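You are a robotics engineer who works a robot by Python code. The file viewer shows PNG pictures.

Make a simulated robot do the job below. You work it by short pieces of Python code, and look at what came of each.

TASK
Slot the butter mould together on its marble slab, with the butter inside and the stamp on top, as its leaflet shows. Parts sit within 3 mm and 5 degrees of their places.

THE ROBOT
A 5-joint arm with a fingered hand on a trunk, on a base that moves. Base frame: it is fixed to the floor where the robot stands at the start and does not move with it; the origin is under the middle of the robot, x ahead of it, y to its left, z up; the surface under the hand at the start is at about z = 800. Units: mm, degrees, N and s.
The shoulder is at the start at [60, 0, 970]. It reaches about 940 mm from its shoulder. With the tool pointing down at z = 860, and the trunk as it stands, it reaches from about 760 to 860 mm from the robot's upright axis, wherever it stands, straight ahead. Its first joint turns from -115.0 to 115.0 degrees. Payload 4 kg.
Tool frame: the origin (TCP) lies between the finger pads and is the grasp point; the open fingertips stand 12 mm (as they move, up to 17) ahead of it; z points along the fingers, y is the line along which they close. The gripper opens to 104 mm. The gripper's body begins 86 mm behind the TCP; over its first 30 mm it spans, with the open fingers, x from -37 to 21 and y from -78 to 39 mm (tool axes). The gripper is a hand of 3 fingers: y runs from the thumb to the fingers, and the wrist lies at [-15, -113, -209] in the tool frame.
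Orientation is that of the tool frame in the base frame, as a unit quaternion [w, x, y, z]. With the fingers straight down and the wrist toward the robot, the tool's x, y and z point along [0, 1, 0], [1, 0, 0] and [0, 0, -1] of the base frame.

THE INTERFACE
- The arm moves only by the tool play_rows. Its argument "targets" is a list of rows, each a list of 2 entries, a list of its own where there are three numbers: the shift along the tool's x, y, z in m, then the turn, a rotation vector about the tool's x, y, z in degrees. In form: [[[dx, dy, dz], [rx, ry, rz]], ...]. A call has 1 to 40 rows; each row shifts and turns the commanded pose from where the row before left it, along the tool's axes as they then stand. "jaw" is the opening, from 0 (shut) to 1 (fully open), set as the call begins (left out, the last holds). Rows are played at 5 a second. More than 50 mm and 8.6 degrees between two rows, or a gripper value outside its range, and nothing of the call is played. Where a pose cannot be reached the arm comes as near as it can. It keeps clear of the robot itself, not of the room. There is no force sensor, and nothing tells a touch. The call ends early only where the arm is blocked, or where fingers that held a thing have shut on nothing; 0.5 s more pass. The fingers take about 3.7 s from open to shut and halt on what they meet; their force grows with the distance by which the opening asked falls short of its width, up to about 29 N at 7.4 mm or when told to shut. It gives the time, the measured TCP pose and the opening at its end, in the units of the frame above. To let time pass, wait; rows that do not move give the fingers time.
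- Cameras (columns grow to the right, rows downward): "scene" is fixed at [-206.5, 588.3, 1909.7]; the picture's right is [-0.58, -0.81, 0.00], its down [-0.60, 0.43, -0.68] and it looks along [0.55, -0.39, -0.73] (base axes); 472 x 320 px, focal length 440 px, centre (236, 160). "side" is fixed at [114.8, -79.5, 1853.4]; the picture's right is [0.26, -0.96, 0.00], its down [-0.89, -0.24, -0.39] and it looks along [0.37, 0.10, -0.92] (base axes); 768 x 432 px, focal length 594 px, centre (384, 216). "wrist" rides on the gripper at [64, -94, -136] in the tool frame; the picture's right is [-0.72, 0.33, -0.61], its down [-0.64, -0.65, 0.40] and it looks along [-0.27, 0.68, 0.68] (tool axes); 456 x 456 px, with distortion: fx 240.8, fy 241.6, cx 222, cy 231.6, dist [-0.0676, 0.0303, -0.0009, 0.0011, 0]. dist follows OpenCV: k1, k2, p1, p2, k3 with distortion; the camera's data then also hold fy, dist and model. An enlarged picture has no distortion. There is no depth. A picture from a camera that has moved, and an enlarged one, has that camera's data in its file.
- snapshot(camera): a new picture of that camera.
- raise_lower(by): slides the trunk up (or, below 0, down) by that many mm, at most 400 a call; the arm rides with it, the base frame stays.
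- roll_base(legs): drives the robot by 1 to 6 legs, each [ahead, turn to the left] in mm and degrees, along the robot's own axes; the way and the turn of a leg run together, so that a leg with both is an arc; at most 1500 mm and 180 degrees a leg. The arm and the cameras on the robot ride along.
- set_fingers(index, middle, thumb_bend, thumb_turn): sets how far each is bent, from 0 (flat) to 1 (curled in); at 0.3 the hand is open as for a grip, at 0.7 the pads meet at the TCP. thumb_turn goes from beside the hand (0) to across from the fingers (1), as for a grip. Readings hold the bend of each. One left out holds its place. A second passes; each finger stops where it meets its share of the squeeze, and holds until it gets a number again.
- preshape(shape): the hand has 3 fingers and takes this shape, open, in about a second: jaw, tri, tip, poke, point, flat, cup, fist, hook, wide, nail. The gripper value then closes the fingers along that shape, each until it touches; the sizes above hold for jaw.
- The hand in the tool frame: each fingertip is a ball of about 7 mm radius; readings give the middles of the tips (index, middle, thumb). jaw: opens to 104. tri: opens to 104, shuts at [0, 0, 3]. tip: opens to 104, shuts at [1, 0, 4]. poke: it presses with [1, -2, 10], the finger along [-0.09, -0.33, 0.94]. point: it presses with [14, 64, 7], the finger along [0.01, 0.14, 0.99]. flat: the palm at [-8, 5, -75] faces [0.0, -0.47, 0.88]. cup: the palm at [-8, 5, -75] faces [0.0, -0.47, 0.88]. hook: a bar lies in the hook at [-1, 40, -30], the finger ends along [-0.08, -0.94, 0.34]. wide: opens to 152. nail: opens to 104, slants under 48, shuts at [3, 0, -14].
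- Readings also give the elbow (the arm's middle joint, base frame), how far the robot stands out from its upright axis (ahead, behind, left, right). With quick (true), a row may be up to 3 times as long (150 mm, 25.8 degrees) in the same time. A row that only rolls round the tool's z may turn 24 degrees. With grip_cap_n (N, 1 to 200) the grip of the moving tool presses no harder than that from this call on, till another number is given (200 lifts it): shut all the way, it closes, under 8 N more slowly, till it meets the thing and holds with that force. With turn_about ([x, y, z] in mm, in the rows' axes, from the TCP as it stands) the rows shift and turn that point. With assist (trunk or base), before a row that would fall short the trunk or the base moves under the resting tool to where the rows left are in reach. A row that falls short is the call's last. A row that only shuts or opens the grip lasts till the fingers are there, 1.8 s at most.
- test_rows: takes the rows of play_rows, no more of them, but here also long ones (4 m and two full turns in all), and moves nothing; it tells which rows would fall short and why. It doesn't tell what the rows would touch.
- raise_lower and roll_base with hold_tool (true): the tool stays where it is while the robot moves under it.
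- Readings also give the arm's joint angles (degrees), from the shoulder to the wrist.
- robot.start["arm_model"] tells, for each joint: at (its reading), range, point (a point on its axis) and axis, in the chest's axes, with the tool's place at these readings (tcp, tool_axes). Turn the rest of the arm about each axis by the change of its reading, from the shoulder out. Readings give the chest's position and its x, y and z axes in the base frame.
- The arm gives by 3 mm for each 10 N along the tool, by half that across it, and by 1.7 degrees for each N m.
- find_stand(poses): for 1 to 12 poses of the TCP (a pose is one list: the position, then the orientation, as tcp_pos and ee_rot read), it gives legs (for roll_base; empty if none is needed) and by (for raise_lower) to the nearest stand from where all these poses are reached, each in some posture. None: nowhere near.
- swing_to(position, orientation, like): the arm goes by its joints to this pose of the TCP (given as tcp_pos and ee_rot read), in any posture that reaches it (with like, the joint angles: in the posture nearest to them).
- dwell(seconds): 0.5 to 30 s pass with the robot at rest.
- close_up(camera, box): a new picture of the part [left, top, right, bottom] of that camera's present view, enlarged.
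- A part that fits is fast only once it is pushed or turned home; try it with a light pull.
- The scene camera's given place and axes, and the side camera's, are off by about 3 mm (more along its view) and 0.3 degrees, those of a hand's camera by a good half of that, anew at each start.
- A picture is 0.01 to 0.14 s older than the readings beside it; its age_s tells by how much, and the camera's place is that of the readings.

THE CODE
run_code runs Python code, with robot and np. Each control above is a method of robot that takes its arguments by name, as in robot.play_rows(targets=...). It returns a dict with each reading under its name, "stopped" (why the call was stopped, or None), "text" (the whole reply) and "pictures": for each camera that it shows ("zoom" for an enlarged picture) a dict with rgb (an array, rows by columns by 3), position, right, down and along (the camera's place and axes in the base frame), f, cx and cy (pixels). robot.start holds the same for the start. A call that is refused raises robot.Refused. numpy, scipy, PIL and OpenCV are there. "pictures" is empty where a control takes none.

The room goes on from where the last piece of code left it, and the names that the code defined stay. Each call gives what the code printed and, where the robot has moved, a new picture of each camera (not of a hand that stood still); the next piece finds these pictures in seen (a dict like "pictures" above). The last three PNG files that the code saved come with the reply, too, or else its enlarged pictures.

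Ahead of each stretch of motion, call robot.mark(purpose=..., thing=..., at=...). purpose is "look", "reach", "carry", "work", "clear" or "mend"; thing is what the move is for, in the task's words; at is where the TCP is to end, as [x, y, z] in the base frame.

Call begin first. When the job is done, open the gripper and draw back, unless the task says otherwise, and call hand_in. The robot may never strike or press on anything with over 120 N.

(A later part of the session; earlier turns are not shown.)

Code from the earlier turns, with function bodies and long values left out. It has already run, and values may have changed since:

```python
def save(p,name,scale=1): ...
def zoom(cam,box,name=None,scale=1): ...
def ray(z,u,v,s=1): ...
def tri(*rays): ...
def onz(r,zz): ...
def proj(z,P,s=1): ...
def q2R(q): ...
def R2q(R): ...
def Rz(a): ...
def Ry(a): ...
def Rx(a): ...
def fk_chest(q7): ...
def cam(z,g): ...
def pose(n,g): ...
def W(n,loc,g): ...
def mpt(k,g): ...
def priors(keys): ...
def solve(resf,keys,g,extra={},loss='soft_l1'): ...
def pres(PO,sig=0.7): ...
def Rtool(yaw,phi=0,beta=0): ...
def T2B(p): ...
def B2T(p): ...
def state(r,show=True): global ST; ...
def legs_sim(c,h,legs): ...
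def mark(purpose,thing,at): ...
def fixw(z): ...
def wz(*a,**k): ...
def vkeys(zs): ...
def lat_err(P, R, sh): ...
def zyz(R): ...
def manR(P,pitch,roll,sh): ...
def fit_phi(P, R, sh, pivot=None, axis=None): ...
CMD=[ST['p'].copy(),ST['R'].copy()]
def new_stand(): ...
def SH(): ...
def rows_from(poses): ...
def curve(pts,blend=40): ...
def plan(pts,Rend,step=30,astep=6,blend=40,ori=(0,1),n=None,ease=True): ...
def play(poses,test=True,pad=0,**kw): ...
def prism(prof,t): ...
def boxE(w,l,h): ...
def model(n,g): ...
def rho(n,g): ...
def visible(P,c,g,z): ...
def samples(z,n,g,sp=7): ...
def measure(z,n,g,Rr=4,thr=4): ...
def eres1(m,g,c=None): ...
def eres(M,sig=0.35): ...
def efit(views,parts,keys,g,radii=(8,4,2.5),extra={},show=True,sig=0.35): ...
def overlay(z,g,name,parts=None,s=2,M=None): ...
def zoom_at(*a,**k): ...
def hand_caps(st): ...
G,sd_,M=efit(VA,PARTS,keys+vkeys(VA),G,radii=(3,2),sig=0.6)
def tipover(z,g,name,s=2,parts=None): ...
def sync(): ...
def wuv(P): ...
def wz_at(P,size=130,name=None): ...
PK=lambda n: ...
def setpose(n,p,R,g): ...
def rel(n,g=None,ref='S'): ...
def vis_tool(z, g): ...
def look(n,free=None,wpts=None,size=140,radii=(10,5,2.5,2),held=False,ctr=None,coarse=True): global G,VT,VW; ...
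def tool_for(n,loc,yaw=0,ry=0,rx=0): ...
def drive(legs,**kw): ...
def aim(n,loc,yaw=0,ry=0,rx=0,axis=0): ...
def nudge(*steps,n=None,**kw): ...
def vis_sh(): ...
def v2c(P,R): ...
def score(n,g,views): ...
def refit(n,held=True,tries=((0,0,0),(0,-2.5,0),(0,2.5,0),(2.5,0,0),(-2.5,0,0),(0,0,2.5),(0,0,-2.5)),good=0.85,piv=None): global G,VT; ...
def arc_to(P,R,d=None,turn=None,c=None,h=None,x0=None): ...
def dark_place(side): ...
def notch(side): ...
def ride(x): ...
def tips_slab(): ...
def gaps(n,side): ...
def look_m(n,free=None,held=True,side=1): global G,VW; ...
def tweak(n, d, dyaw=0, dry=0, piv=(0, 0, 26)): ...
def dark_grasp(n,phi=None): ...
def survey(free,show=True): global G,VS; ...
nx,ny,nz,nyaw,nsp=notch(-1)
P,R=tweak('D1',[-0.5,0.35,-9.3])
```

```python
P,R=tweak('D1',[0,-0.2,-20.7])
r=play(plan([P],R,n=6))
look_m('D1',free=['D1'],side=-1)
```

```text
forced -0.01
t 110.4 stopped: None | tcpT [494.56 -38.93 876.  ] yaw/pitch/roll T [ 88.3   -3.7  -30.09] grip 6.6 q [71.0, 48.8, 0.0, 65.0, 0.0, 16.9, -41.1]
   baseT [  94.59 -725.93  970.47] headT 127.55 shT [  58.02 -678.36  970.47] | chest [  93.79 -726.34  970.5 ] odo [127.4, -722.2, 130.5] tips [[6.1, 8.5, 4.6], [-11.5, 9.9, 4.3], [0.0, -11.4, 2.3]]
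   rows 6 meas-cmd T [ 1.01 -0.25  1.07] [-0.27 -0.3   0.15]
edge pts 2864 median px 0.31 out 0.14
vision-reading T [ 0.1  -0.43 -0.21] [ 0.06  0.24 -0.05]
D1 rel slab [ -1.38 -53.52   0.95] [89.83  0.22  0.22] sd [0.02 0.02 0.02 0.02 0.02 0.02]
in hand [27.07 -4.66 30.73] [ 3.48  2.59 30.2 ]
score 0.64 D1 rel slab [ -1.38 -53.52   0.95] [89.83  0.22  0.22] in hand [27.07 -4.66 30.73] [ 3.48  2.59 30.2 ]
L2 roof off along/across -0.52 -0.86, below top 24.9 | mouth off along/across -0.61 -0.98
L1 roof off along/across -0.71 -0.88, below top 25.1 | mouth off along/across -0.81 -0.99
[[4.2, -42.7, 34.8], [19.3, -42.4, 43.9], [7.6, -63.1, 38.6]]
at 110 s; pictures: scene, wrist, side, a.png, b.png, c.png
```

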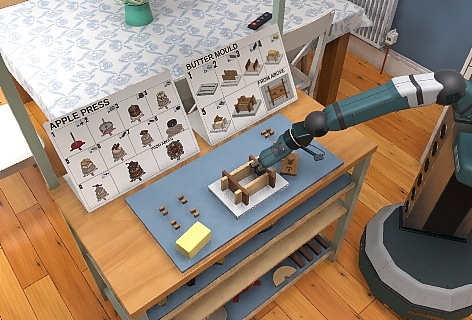

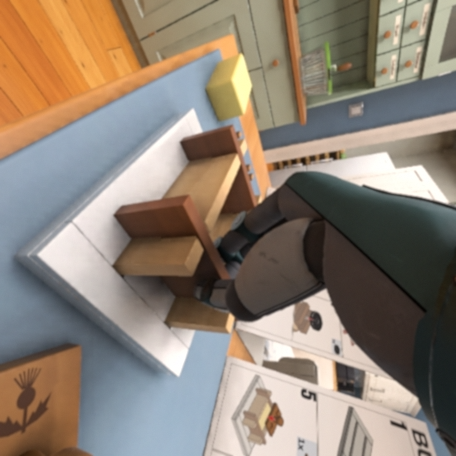

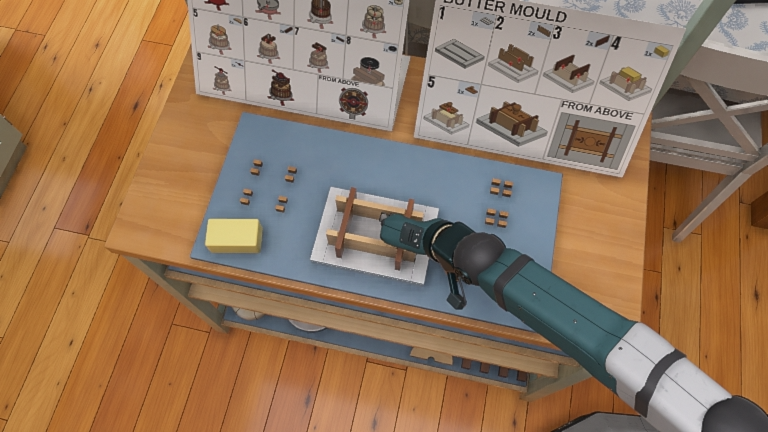

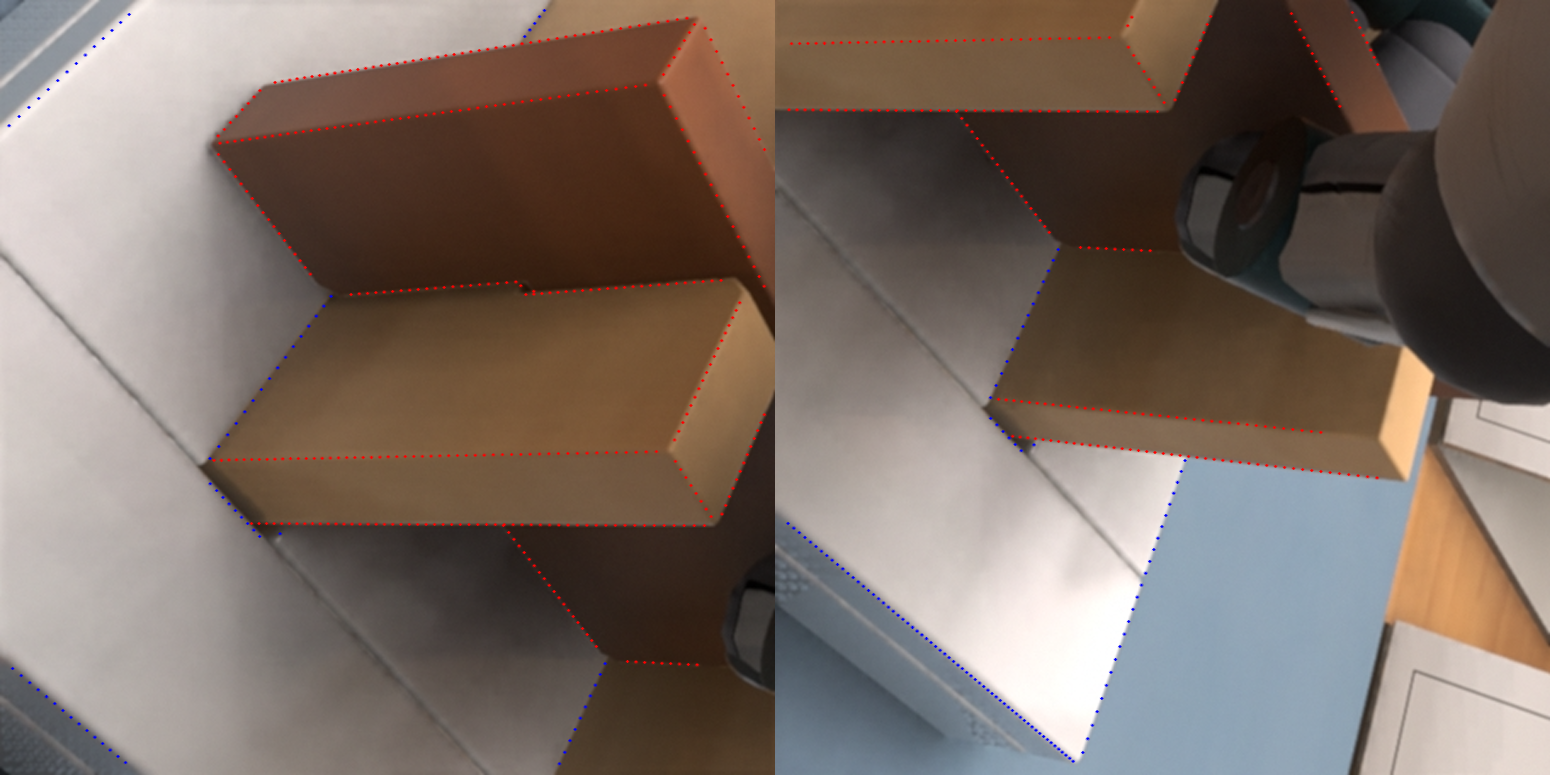

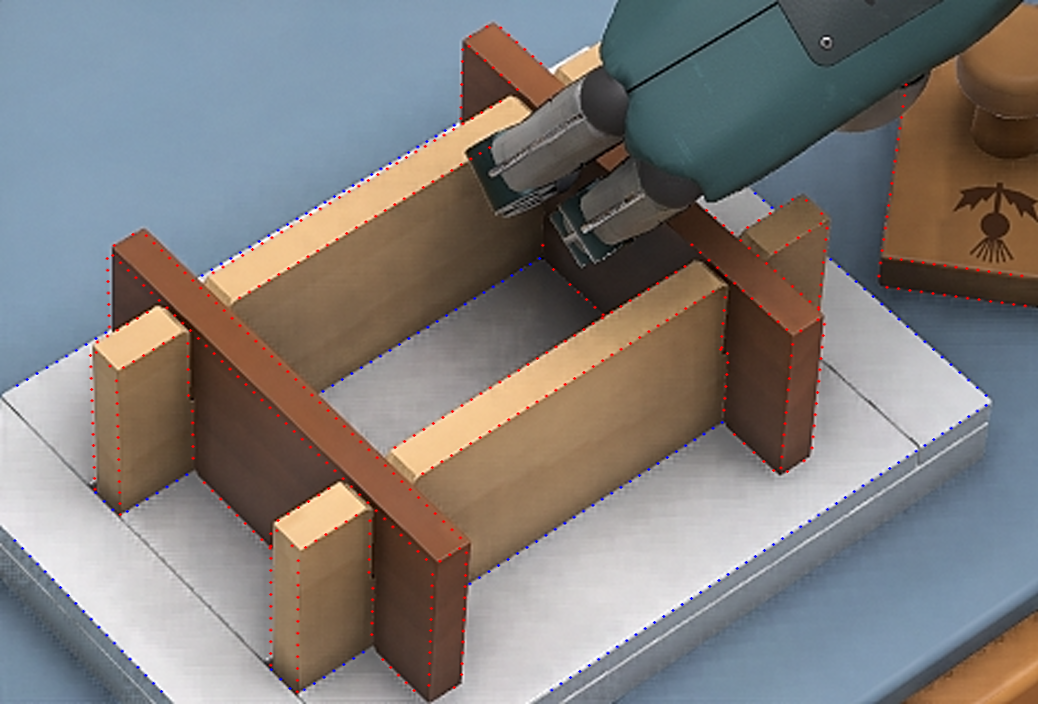

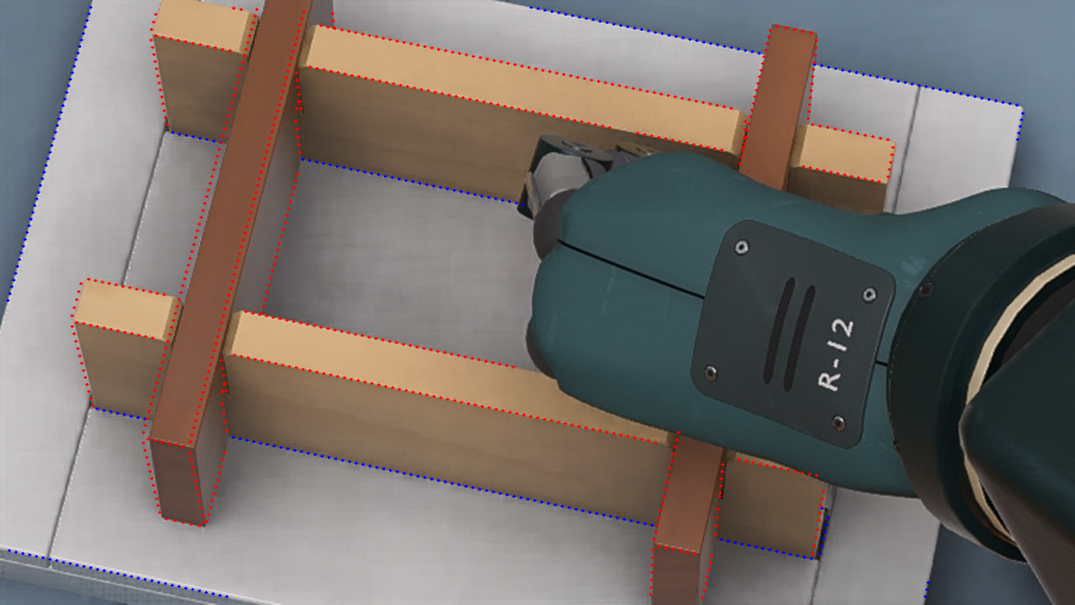

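```python
mark('clear','right dark end board',CMD[0]+T2B([-70,-75,68]))
r=play([],test=False,pad=1,jaw=0.29)
def butter_grasp(): return W('B',[0.8,1.5,G['BH']-3.5],G),Rtool(G['Ba'])
Pg,Rg=butter_grasp()
Pn=CMD[0]+T2B([-70,-75,68]); Rn=manR(Pn,137,-22,SH())
r=play(plan([CMD[0]+[0,0,52],Pn],Rn,step=22,astep=5,blend=20,ori=(.3,1)))
x,c,h=arc_to(Pg,Rg,d=355,x0=[800,-60]); ride(x)
survey(['L1','L2','D2','D1'])
```

```text
t 111.5 stopped: None | tcpT [494.67 -38.74 875.7 ] yaw/pitch/roll T [ 88.3   -3.7  -30.09] grip 30.1 q [71.0, 48.8, 0.0, 64.9, 0.0, 16.9, -41.1]
   baseT [  94.42 -726.15  969.31] headT 127.55 shT [  57.85 -678.58  969.31] | chest [  93.79 -726.34  970.5 ] odo [127.4, -722.2, 130.5] tips [[6.4, 22.3, 3.4], [-11.2, 23.0, 3.8], [-0.2, -22.5, 2.9]]
   rows 1 meas-cmd T [ 1.12 -0.06  0.77] [-0.27 -0.3   0.15]
t 113.8 stopped: None | tcpT [ 422.39 -114.74  942.5 ] yaw/pitch/roll T [ 74.37  -3.99 -14.84] grip 30.3 q [70.4, 29.3, 0.0, 84.2, 0.0, 23.3, -21.8]
   baseT [  94.38 -726.83  969.66] headT 127.47 shT [  57.88 -679.21  969.66] | chest [  93.8  -726.24  970.5 ] odo [127.4, -722.2, 130.5] tips [[6.4, 22.3, 3.4], [-11.2, 23.0, 3.8], [-0.2, -22.5, 2.9]]
   rows 9 meas-cmd T [-1.16 -1.06 -0.43] [ 0.26 -0.07 -0.08]
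leg [867.3  -55.48] baseT [-46.72  95.5 ] headT 72.0 j1 59.8 d 355 clearance 72 umin -91 e -0.0
[ 422.39 -114.74  942.5 ] [442.48 -42.32 942.5 ] [476.14  24.89 942.5 ] [522.11  84.36 942.5 ] [578.66 133.87 942.5 ] [643.68 171.57 942.5 ] 
edge pts 1943 median px 0.10 out 0.01
L1 rel slab [32.88  0.1  -7.64] [-0.01  0.05 -0.01] sd [0.09 0.04 0.07 0.02 0.05 0.1 ] score 0.92
L2 rel slab [-34.03  -0.05  -7.66] [-0.01  0.01 -0.04] sd [0.09 0.04 0.06 0.02 0.05 0.1 ] score 0.93
D2 rel slab [-1.01 54.51  0.69] [90.06 -1.23  0.03] sd [0.04 0.03 0.04 0.02 0.04 0.03] score 0.81
D1 rel slab [ -0.69 -53.73   0.5 ] [89.9   0.18 -0.07] sd [0.04 0.02 0.04 0.02 0.05 0.03] score 0.92
slab moved [-0.05, -0.0, -0.0]
at 114 s; pictures: scene, wrist, side, s1.png, s2.png
```

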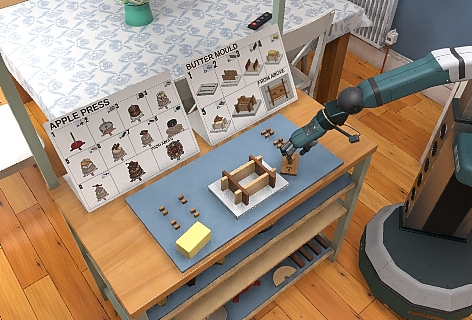

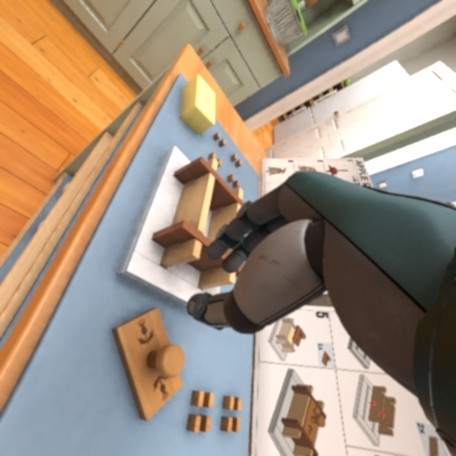

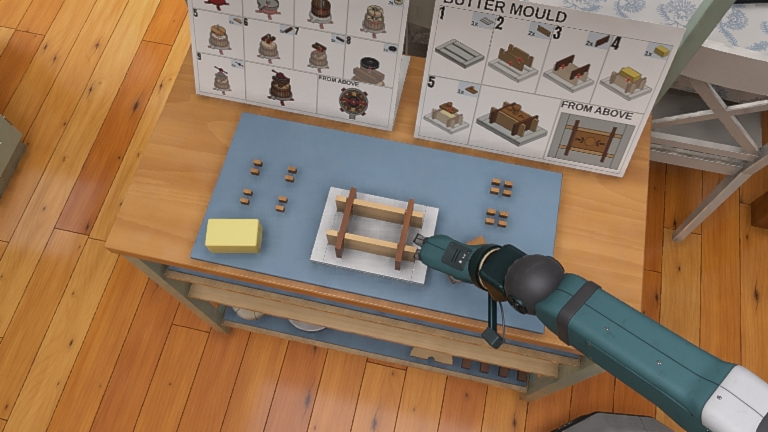

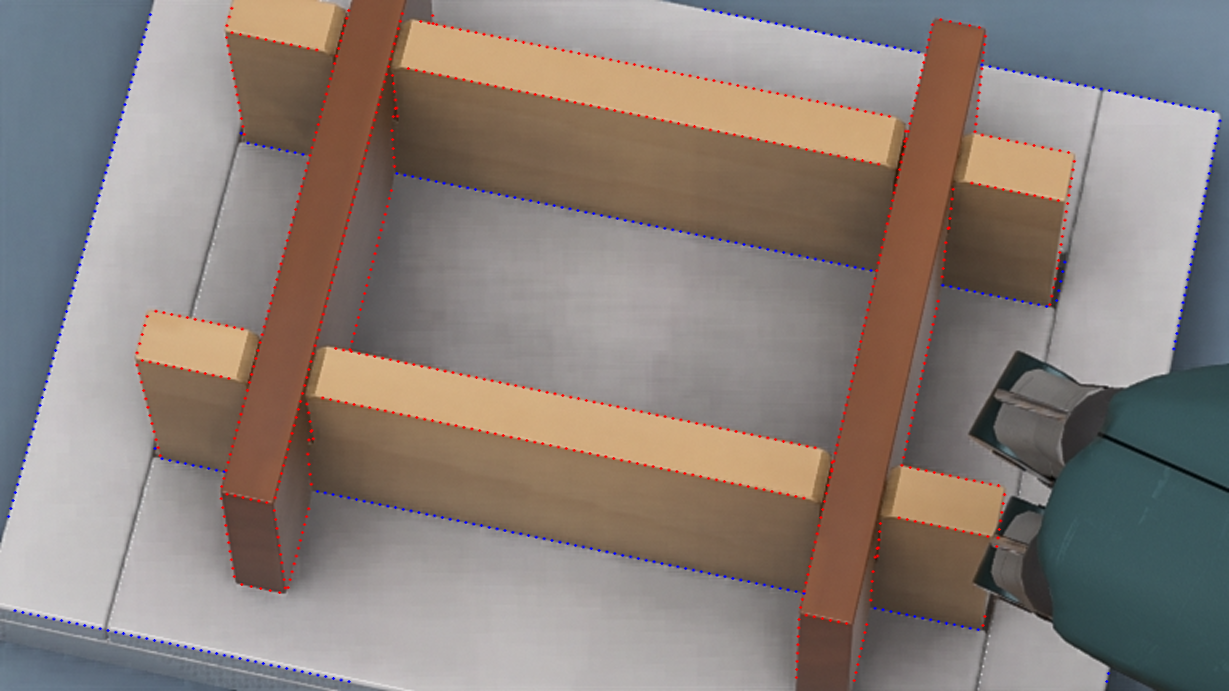

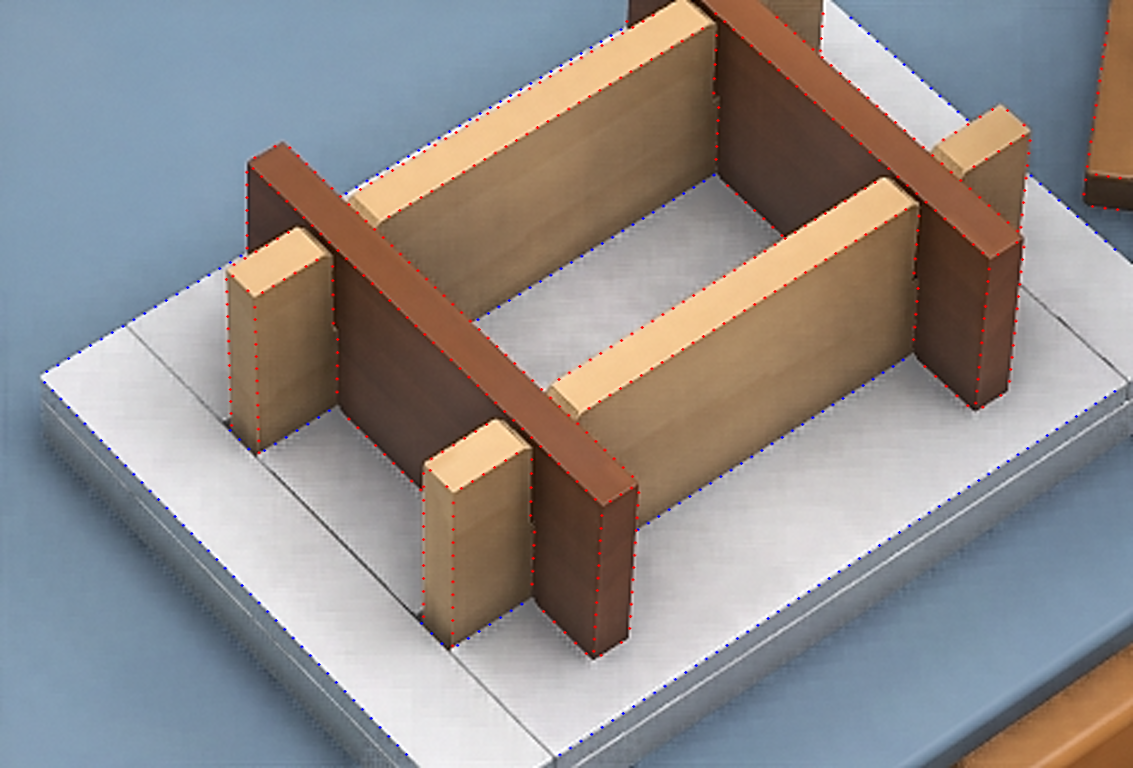

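```python
mark('reach','butter',Pg)
r=drive([x]); print(lat_err(Pg,Rg,SH()),fit_phi(Pg,Rg,SH())[2])
```

```text
t 118.9 stopped: None | tcpT [658.17 170.48 942.8 ] yaw/pitch/roll T [ 16.81  -3.97 -14.8 ] grip 30.3 q [70.4, 29.4, 0.0, 84.0, 0.0, 23.4, -21.9]
   baseT [-35.09 119.97 969.71] headT 69.83 shT [-14.4  176.29 969.71] | chest [-35.75 119.18 969.4 ] odo [-38.5, 116.7, 72.5] tips [[6.4, 22.3, 3.4], [-11.2, 23.0, 3.8], [-0.2, -22.5, 2.9]]
   landed off T [13.56 24.25  0.  ] head -2.15
(-20.285050425157173, np.float64(15.145284075674082), 336.52617355320405) -1.7718807281558284
at 119 s; pictures: scene, wrist, side
```

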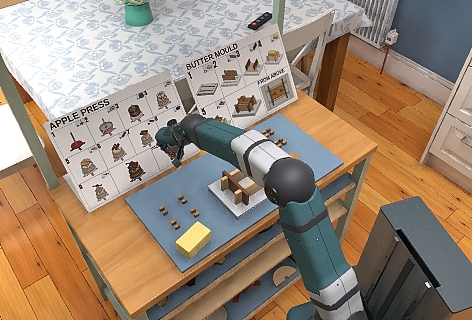

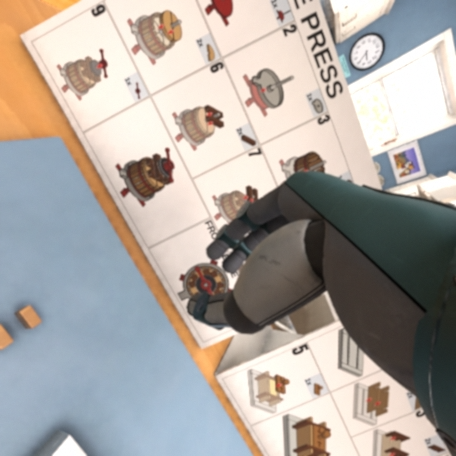

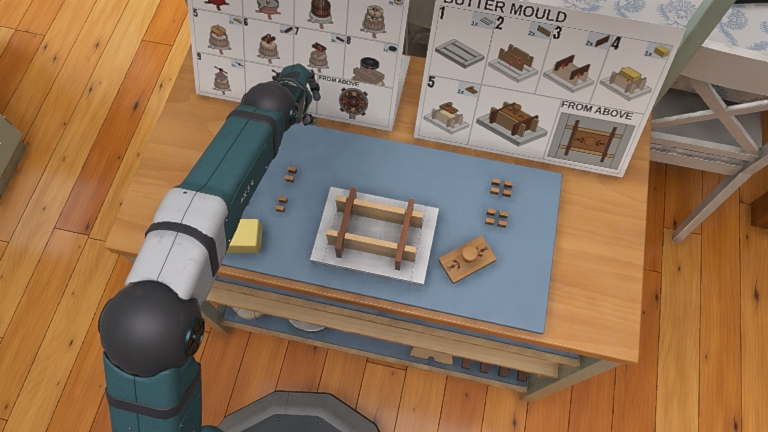

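```python
Pg,Rg,a=fit_phi(Pg,Rg,SH())
r=play(plan([Pg+[0,0,62],Pg+[0,0,22]],Rg,step=28,astep=5,blend=40,ori=(0,.88)),jaw=0.66)
look('B',free=[],size=150); print('off grasp T',B2T(VT[0]-Pg))
p,R=pose('B',G); print((VT[0]+np.array(r['fingertips'])@VT[1].T-p)@R)
```

```text
t 122.2 stopped: None | tcpT [425.4 267.  874.8] yaw/pitch/roll T [12.03 -0.11 -1.65] grip 67.4 q [60.1, 3.5, 0.0, 131.2, 0.0, 8.2, -2.8]
   baseT [-36.08 121.07 970.53] headT 69.89 shT [-15.45 177.42 970.53] | chest [-35.95 119.19 969.4 ] odo [-38.5, 116.7, 72.5] tips [[5.9, 40.9, 3.7], [-12.2, 40.9, 4.7], [0.0, -41.0, 2.9]]
   rows 14 meas-cmd T [-1.12  0.67 -0.51] [ 0.14 -0.08 -0.19]
edge pts 368 median px 0.06 out 0.03
vision-reading T [-0.02 -1.53 -0.78] [ 0.05 -0.21  0.15]
in hand [ 0.86  0.15 60.95] [0.04 0.32 1.65]
off grasp T [-1.14 -0.87 20.7 ]
[[ 40.43   6.66  57.31]
 [ 40.42 -11.46  56.83]
 [-41.48   0.84  57.82]]
at 122 s; pictures: scene, wrist, side, a.png, b.png, c.png
```

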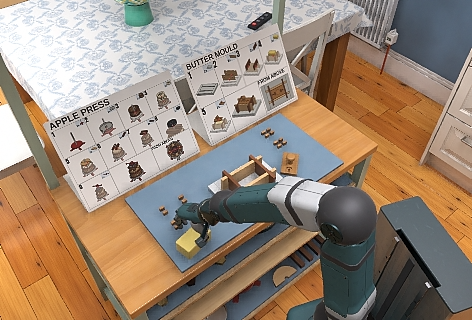

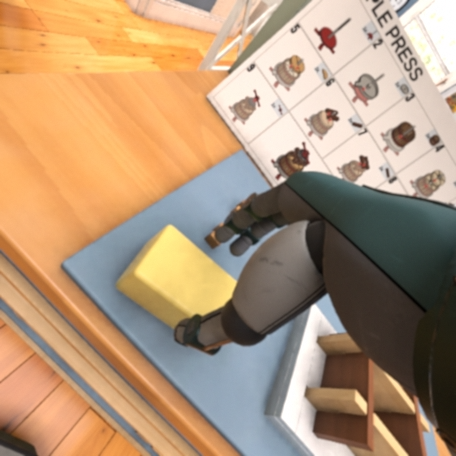

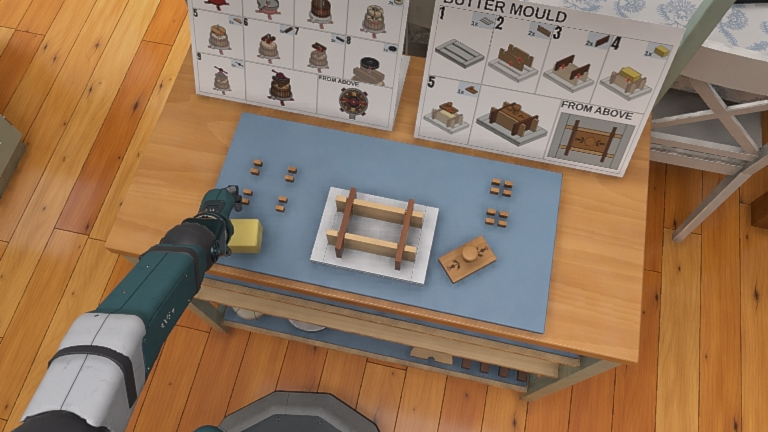

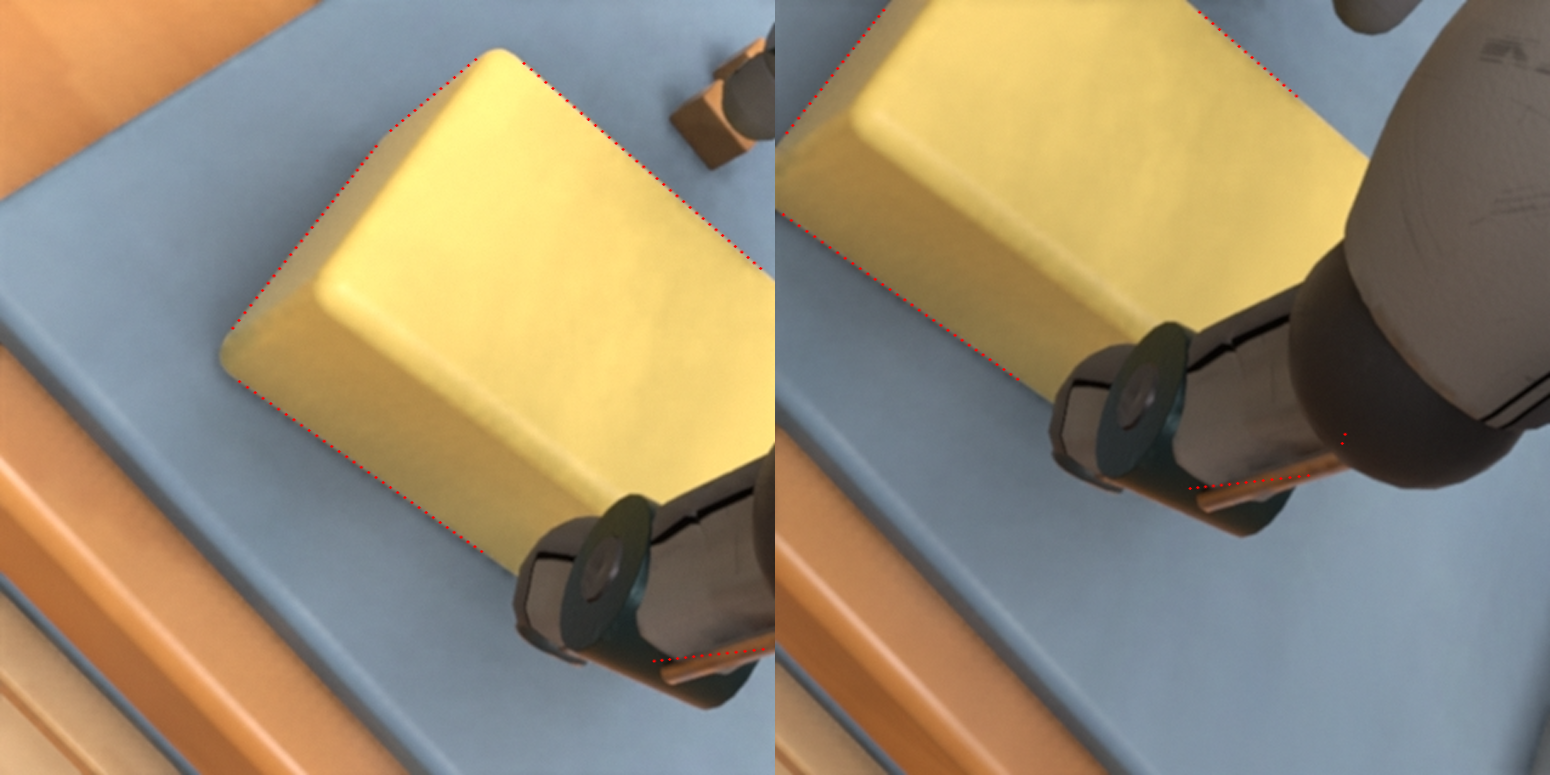

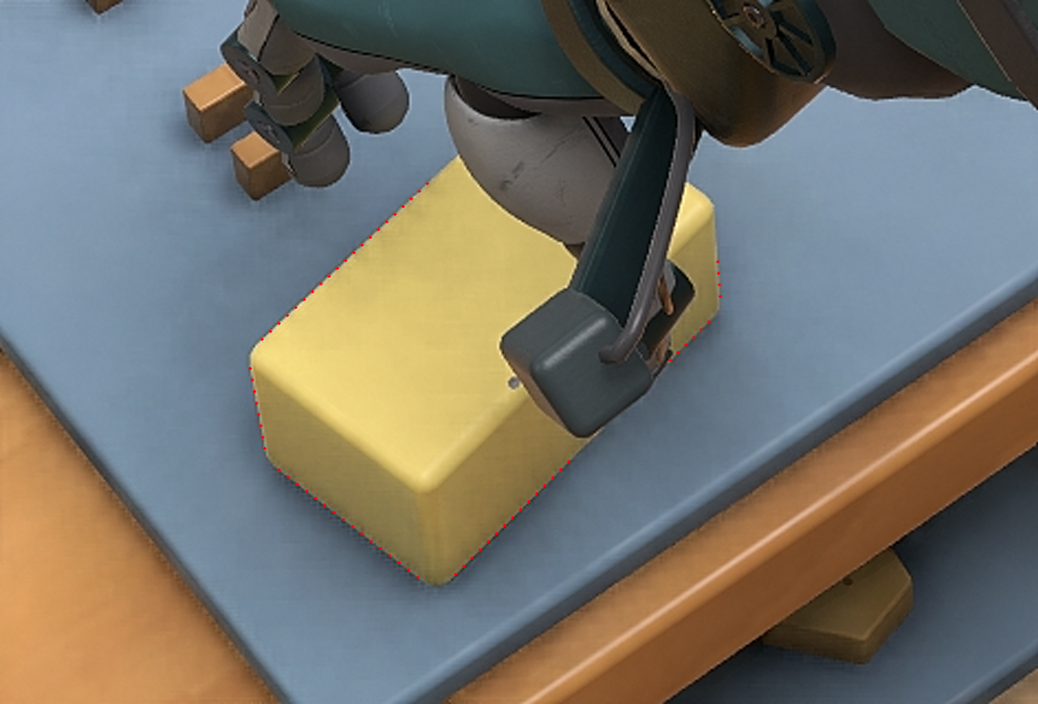

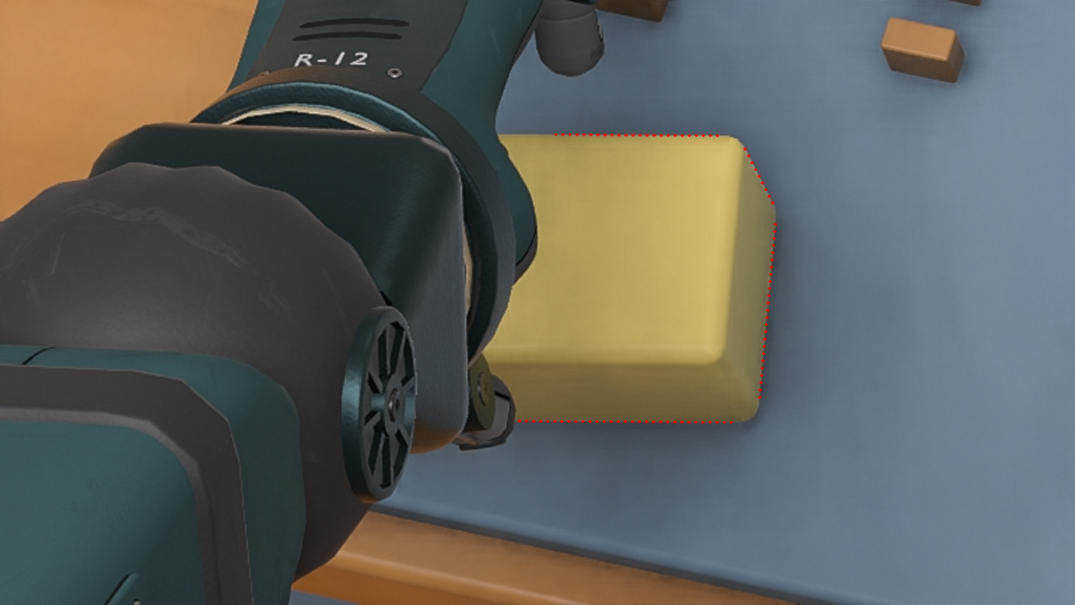

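```python
r=nudge([0.8,0.6,-20.5],n=3,ease=True)
r=play([],test=False,pad=1,jaw=0,grip_cap_n=12); print(r['bend'])
look('B',held=True,size=150)
p,R=pose('B',G); print((VT[0]+np.array(r['fingertips'])@VT[1].T-p)@R)
```

```text
t 123.1 stopped: None | tcpT [426.89 266.73 855.1 ] yaw/pitch/roll T [12.19 -0.18 -1.74] grip 67.4 q [60.0, 6.0, 0.0, 132.2, 0.0, 4.6, -2.8]
   baseT [-35.12 119.38 970.06] headT 69.95 shT [-14.55 175.75 970.06] | chest [-35.75 119.28 969.4 ] odo [-38.5, 116.7, 72.5] tips [[5.9, 40.9, 3.7], [-12.2, 40.9, 4.7], [0.0, -41.0, 2.9]]
   rows 3 meas-cmd T [-0.43 -0.21  0.29] [ 0.07 -0.17 -0.09]
t 124.8 stopped: None | tcpT [427.   266.92 855.1 ] yaw/pitch/roll T [12.19 -0.18 -1.74] grip 46.5 q [59.9, 6.0, 0.0, 132.2, 0.0, 4.5, -2.8]
   baseT [-35.47 119.55 969.86] headT 69.85 shT [-14.8  175.88 969.86] | chest [-35.75 119.28 969.4 ] odo [-38.5, 116.7, 72.5] tips [[5.6, 28.8, 4.6], [-11.5, 30.3, 4.1], [0.4, -34.4, 2.8]]
   rows 1 meas-cmd T [-0.32 -0.01  0.29] [ 0.07 -0.17 -0.09]
[0.53, 0.53, 0.51, 1.0]
edge pts 312 median px 0.07 out 0.01
vision-reading T [-0.67 -0.28 -0.77] [ 0.17 -0.09  0.03]
B rel slab [-62.45 252.22 -21.41] [11.66  0.13  0.07] sd [0.04 0.03 0.08 0.04 0.08 0.09]
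in hand [-0.61 -2.34 41.27] [-0.41  0.44  1.66]
[[ 30.81   7.5   36.71]
 [ 32.43  -9.56  37.72]
 [-32.36   1.89  38.18]]
at 125 s; pictures: scene, wrist, side, a.png, b.png, c.png
```

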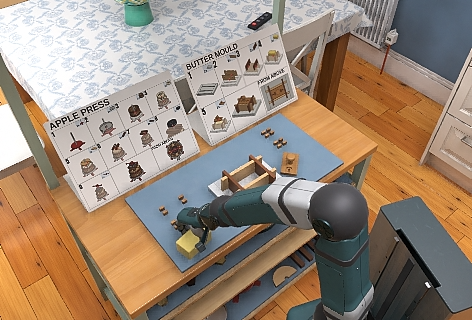

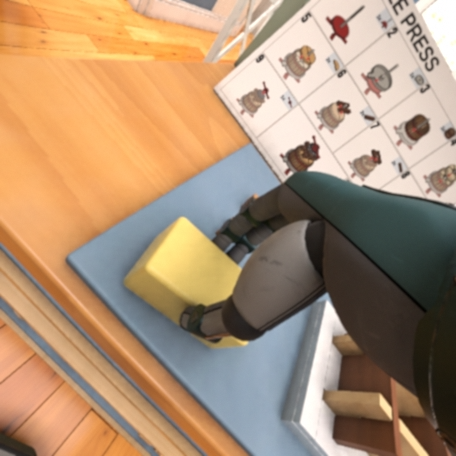

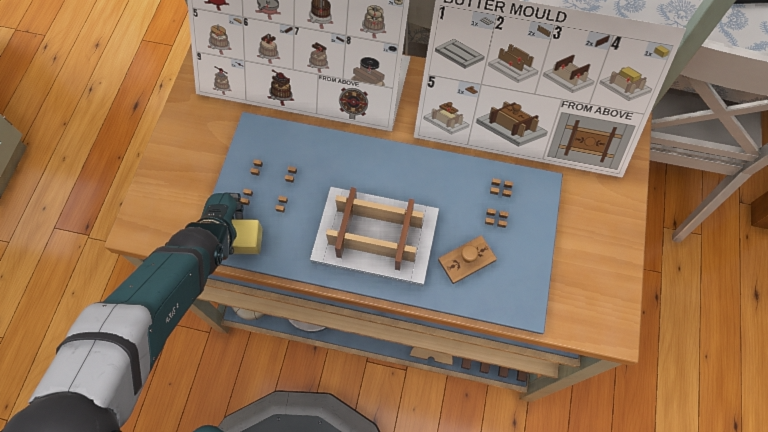

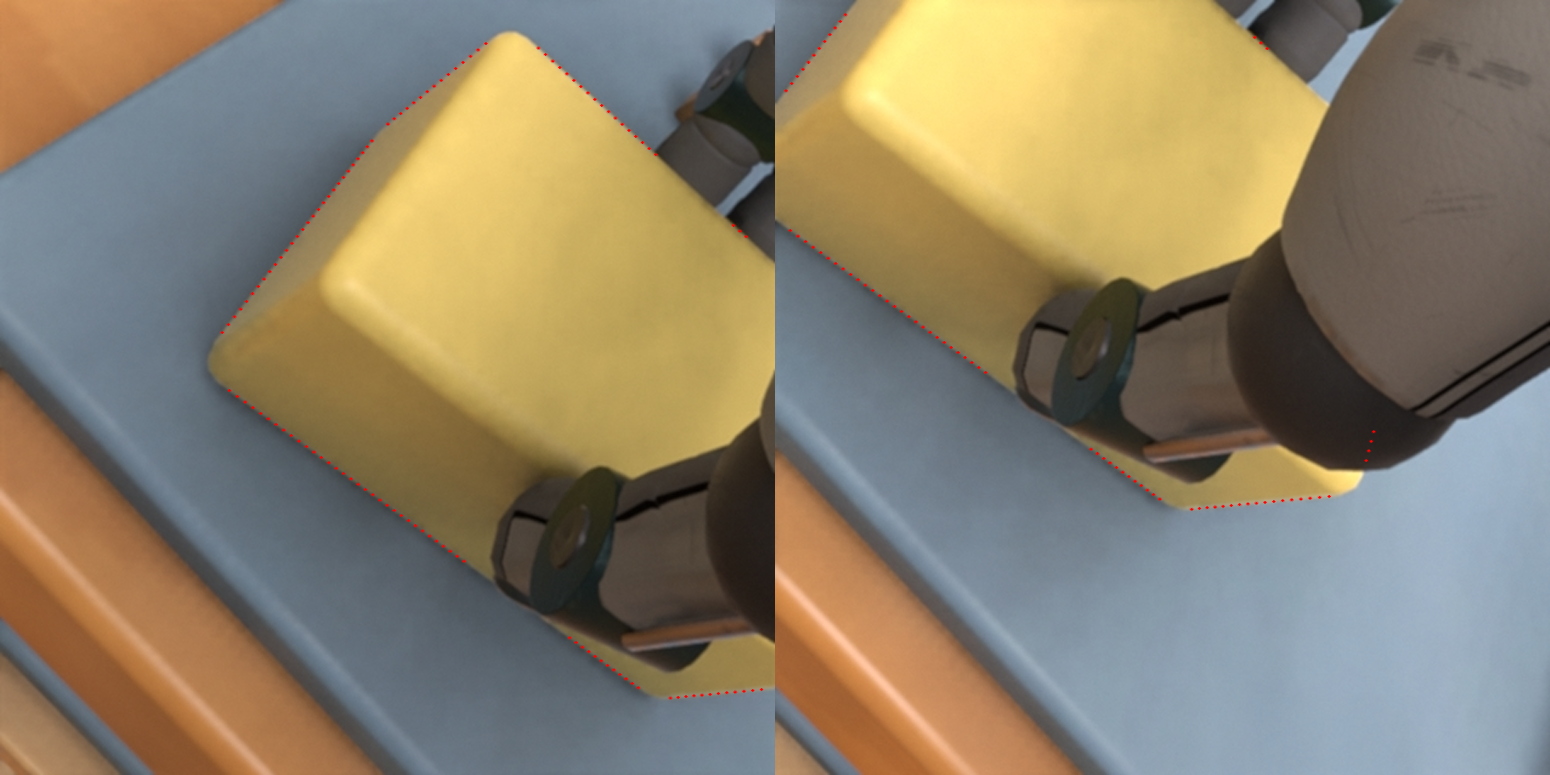

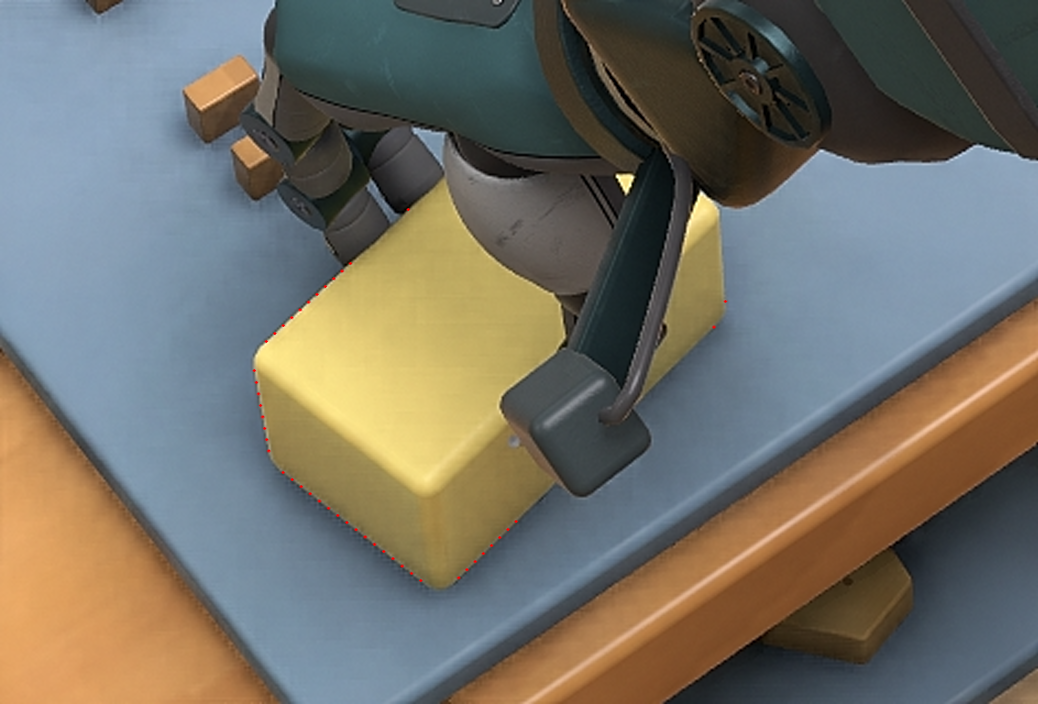

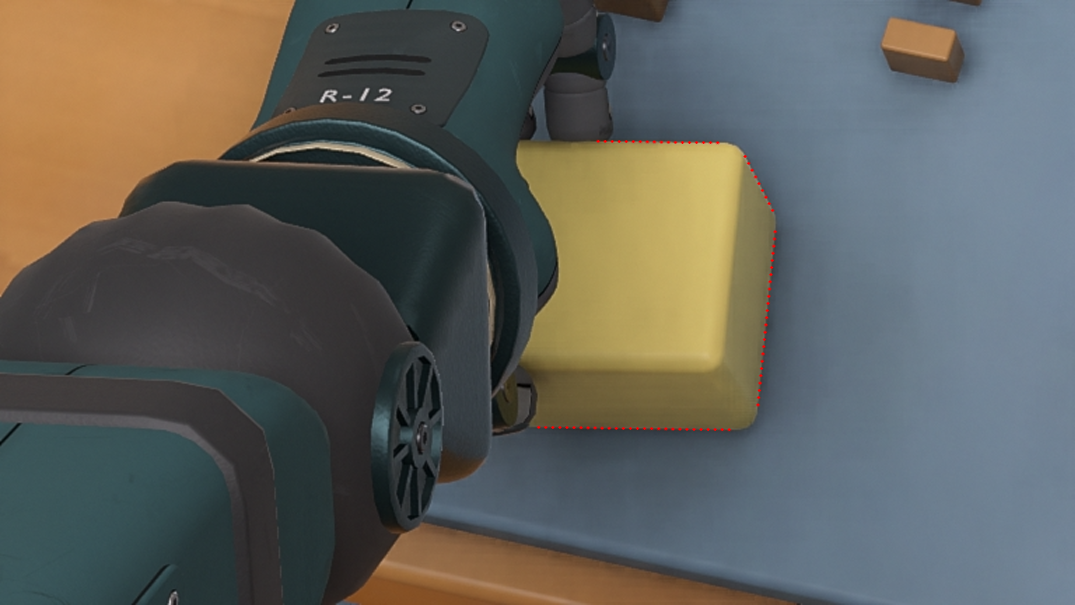

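```python
mark('carry','butter into the mould',W('S',[0,0,G['SH']+63],G))
r=nudge([0,0,20],n=3,ease=True)
look('B',held=True,size=150)
p,R=pose('B',G); print((VT[0]+np.array(r['fingertips'])@VT[1].T-p)@R)
```

```text
t 125.9 stopped: None | tcpT [425.76 266.18 875.3 ] yaw/pitch/roll T [12.03 -0.18 -1.74] grip 46.1 q [60.0, 3.2, 0.0, 131.2, 0.0, 8.4, -2.8]
   baseT [-35.58 120.32 969.07] headT 69.79 shT [-14.86 176.63 969.07] | chest [-35.65 119.28 969.3 ] odo [-38.5, 116.7, 72.5] tips [[5.6, 28.8, 4.6], [-10.0, 28.6, 4.4], [0.4, -34.4, 2.8]]
   rows 3 meas-cmd T [-1.56 -0.75  0.49] [ 0.07 -0.17 -0.25]
edge pts 338 median px 0.11 out 0.01
vision-reading T [-0.23 -0.23  0.2 ] [ 0.16 -0.17  0.17]
B rel slab [-63.46 251.17  -0.34] [11.24  0.28 -0.39] sd [0.04 0.03 0.08 0.04 0.08 0.09]
in hand [-0.9  -2.68 41.38] [-0.81  0.68  1.22]
[[ 30.94   7.74  37.  ]
 [ 30.96  -7.86  37.53]
 [-32.2    1.67  38.18]]
at 126 s; pictures: scene, wrist, side, a.png, b.png, c.png
```

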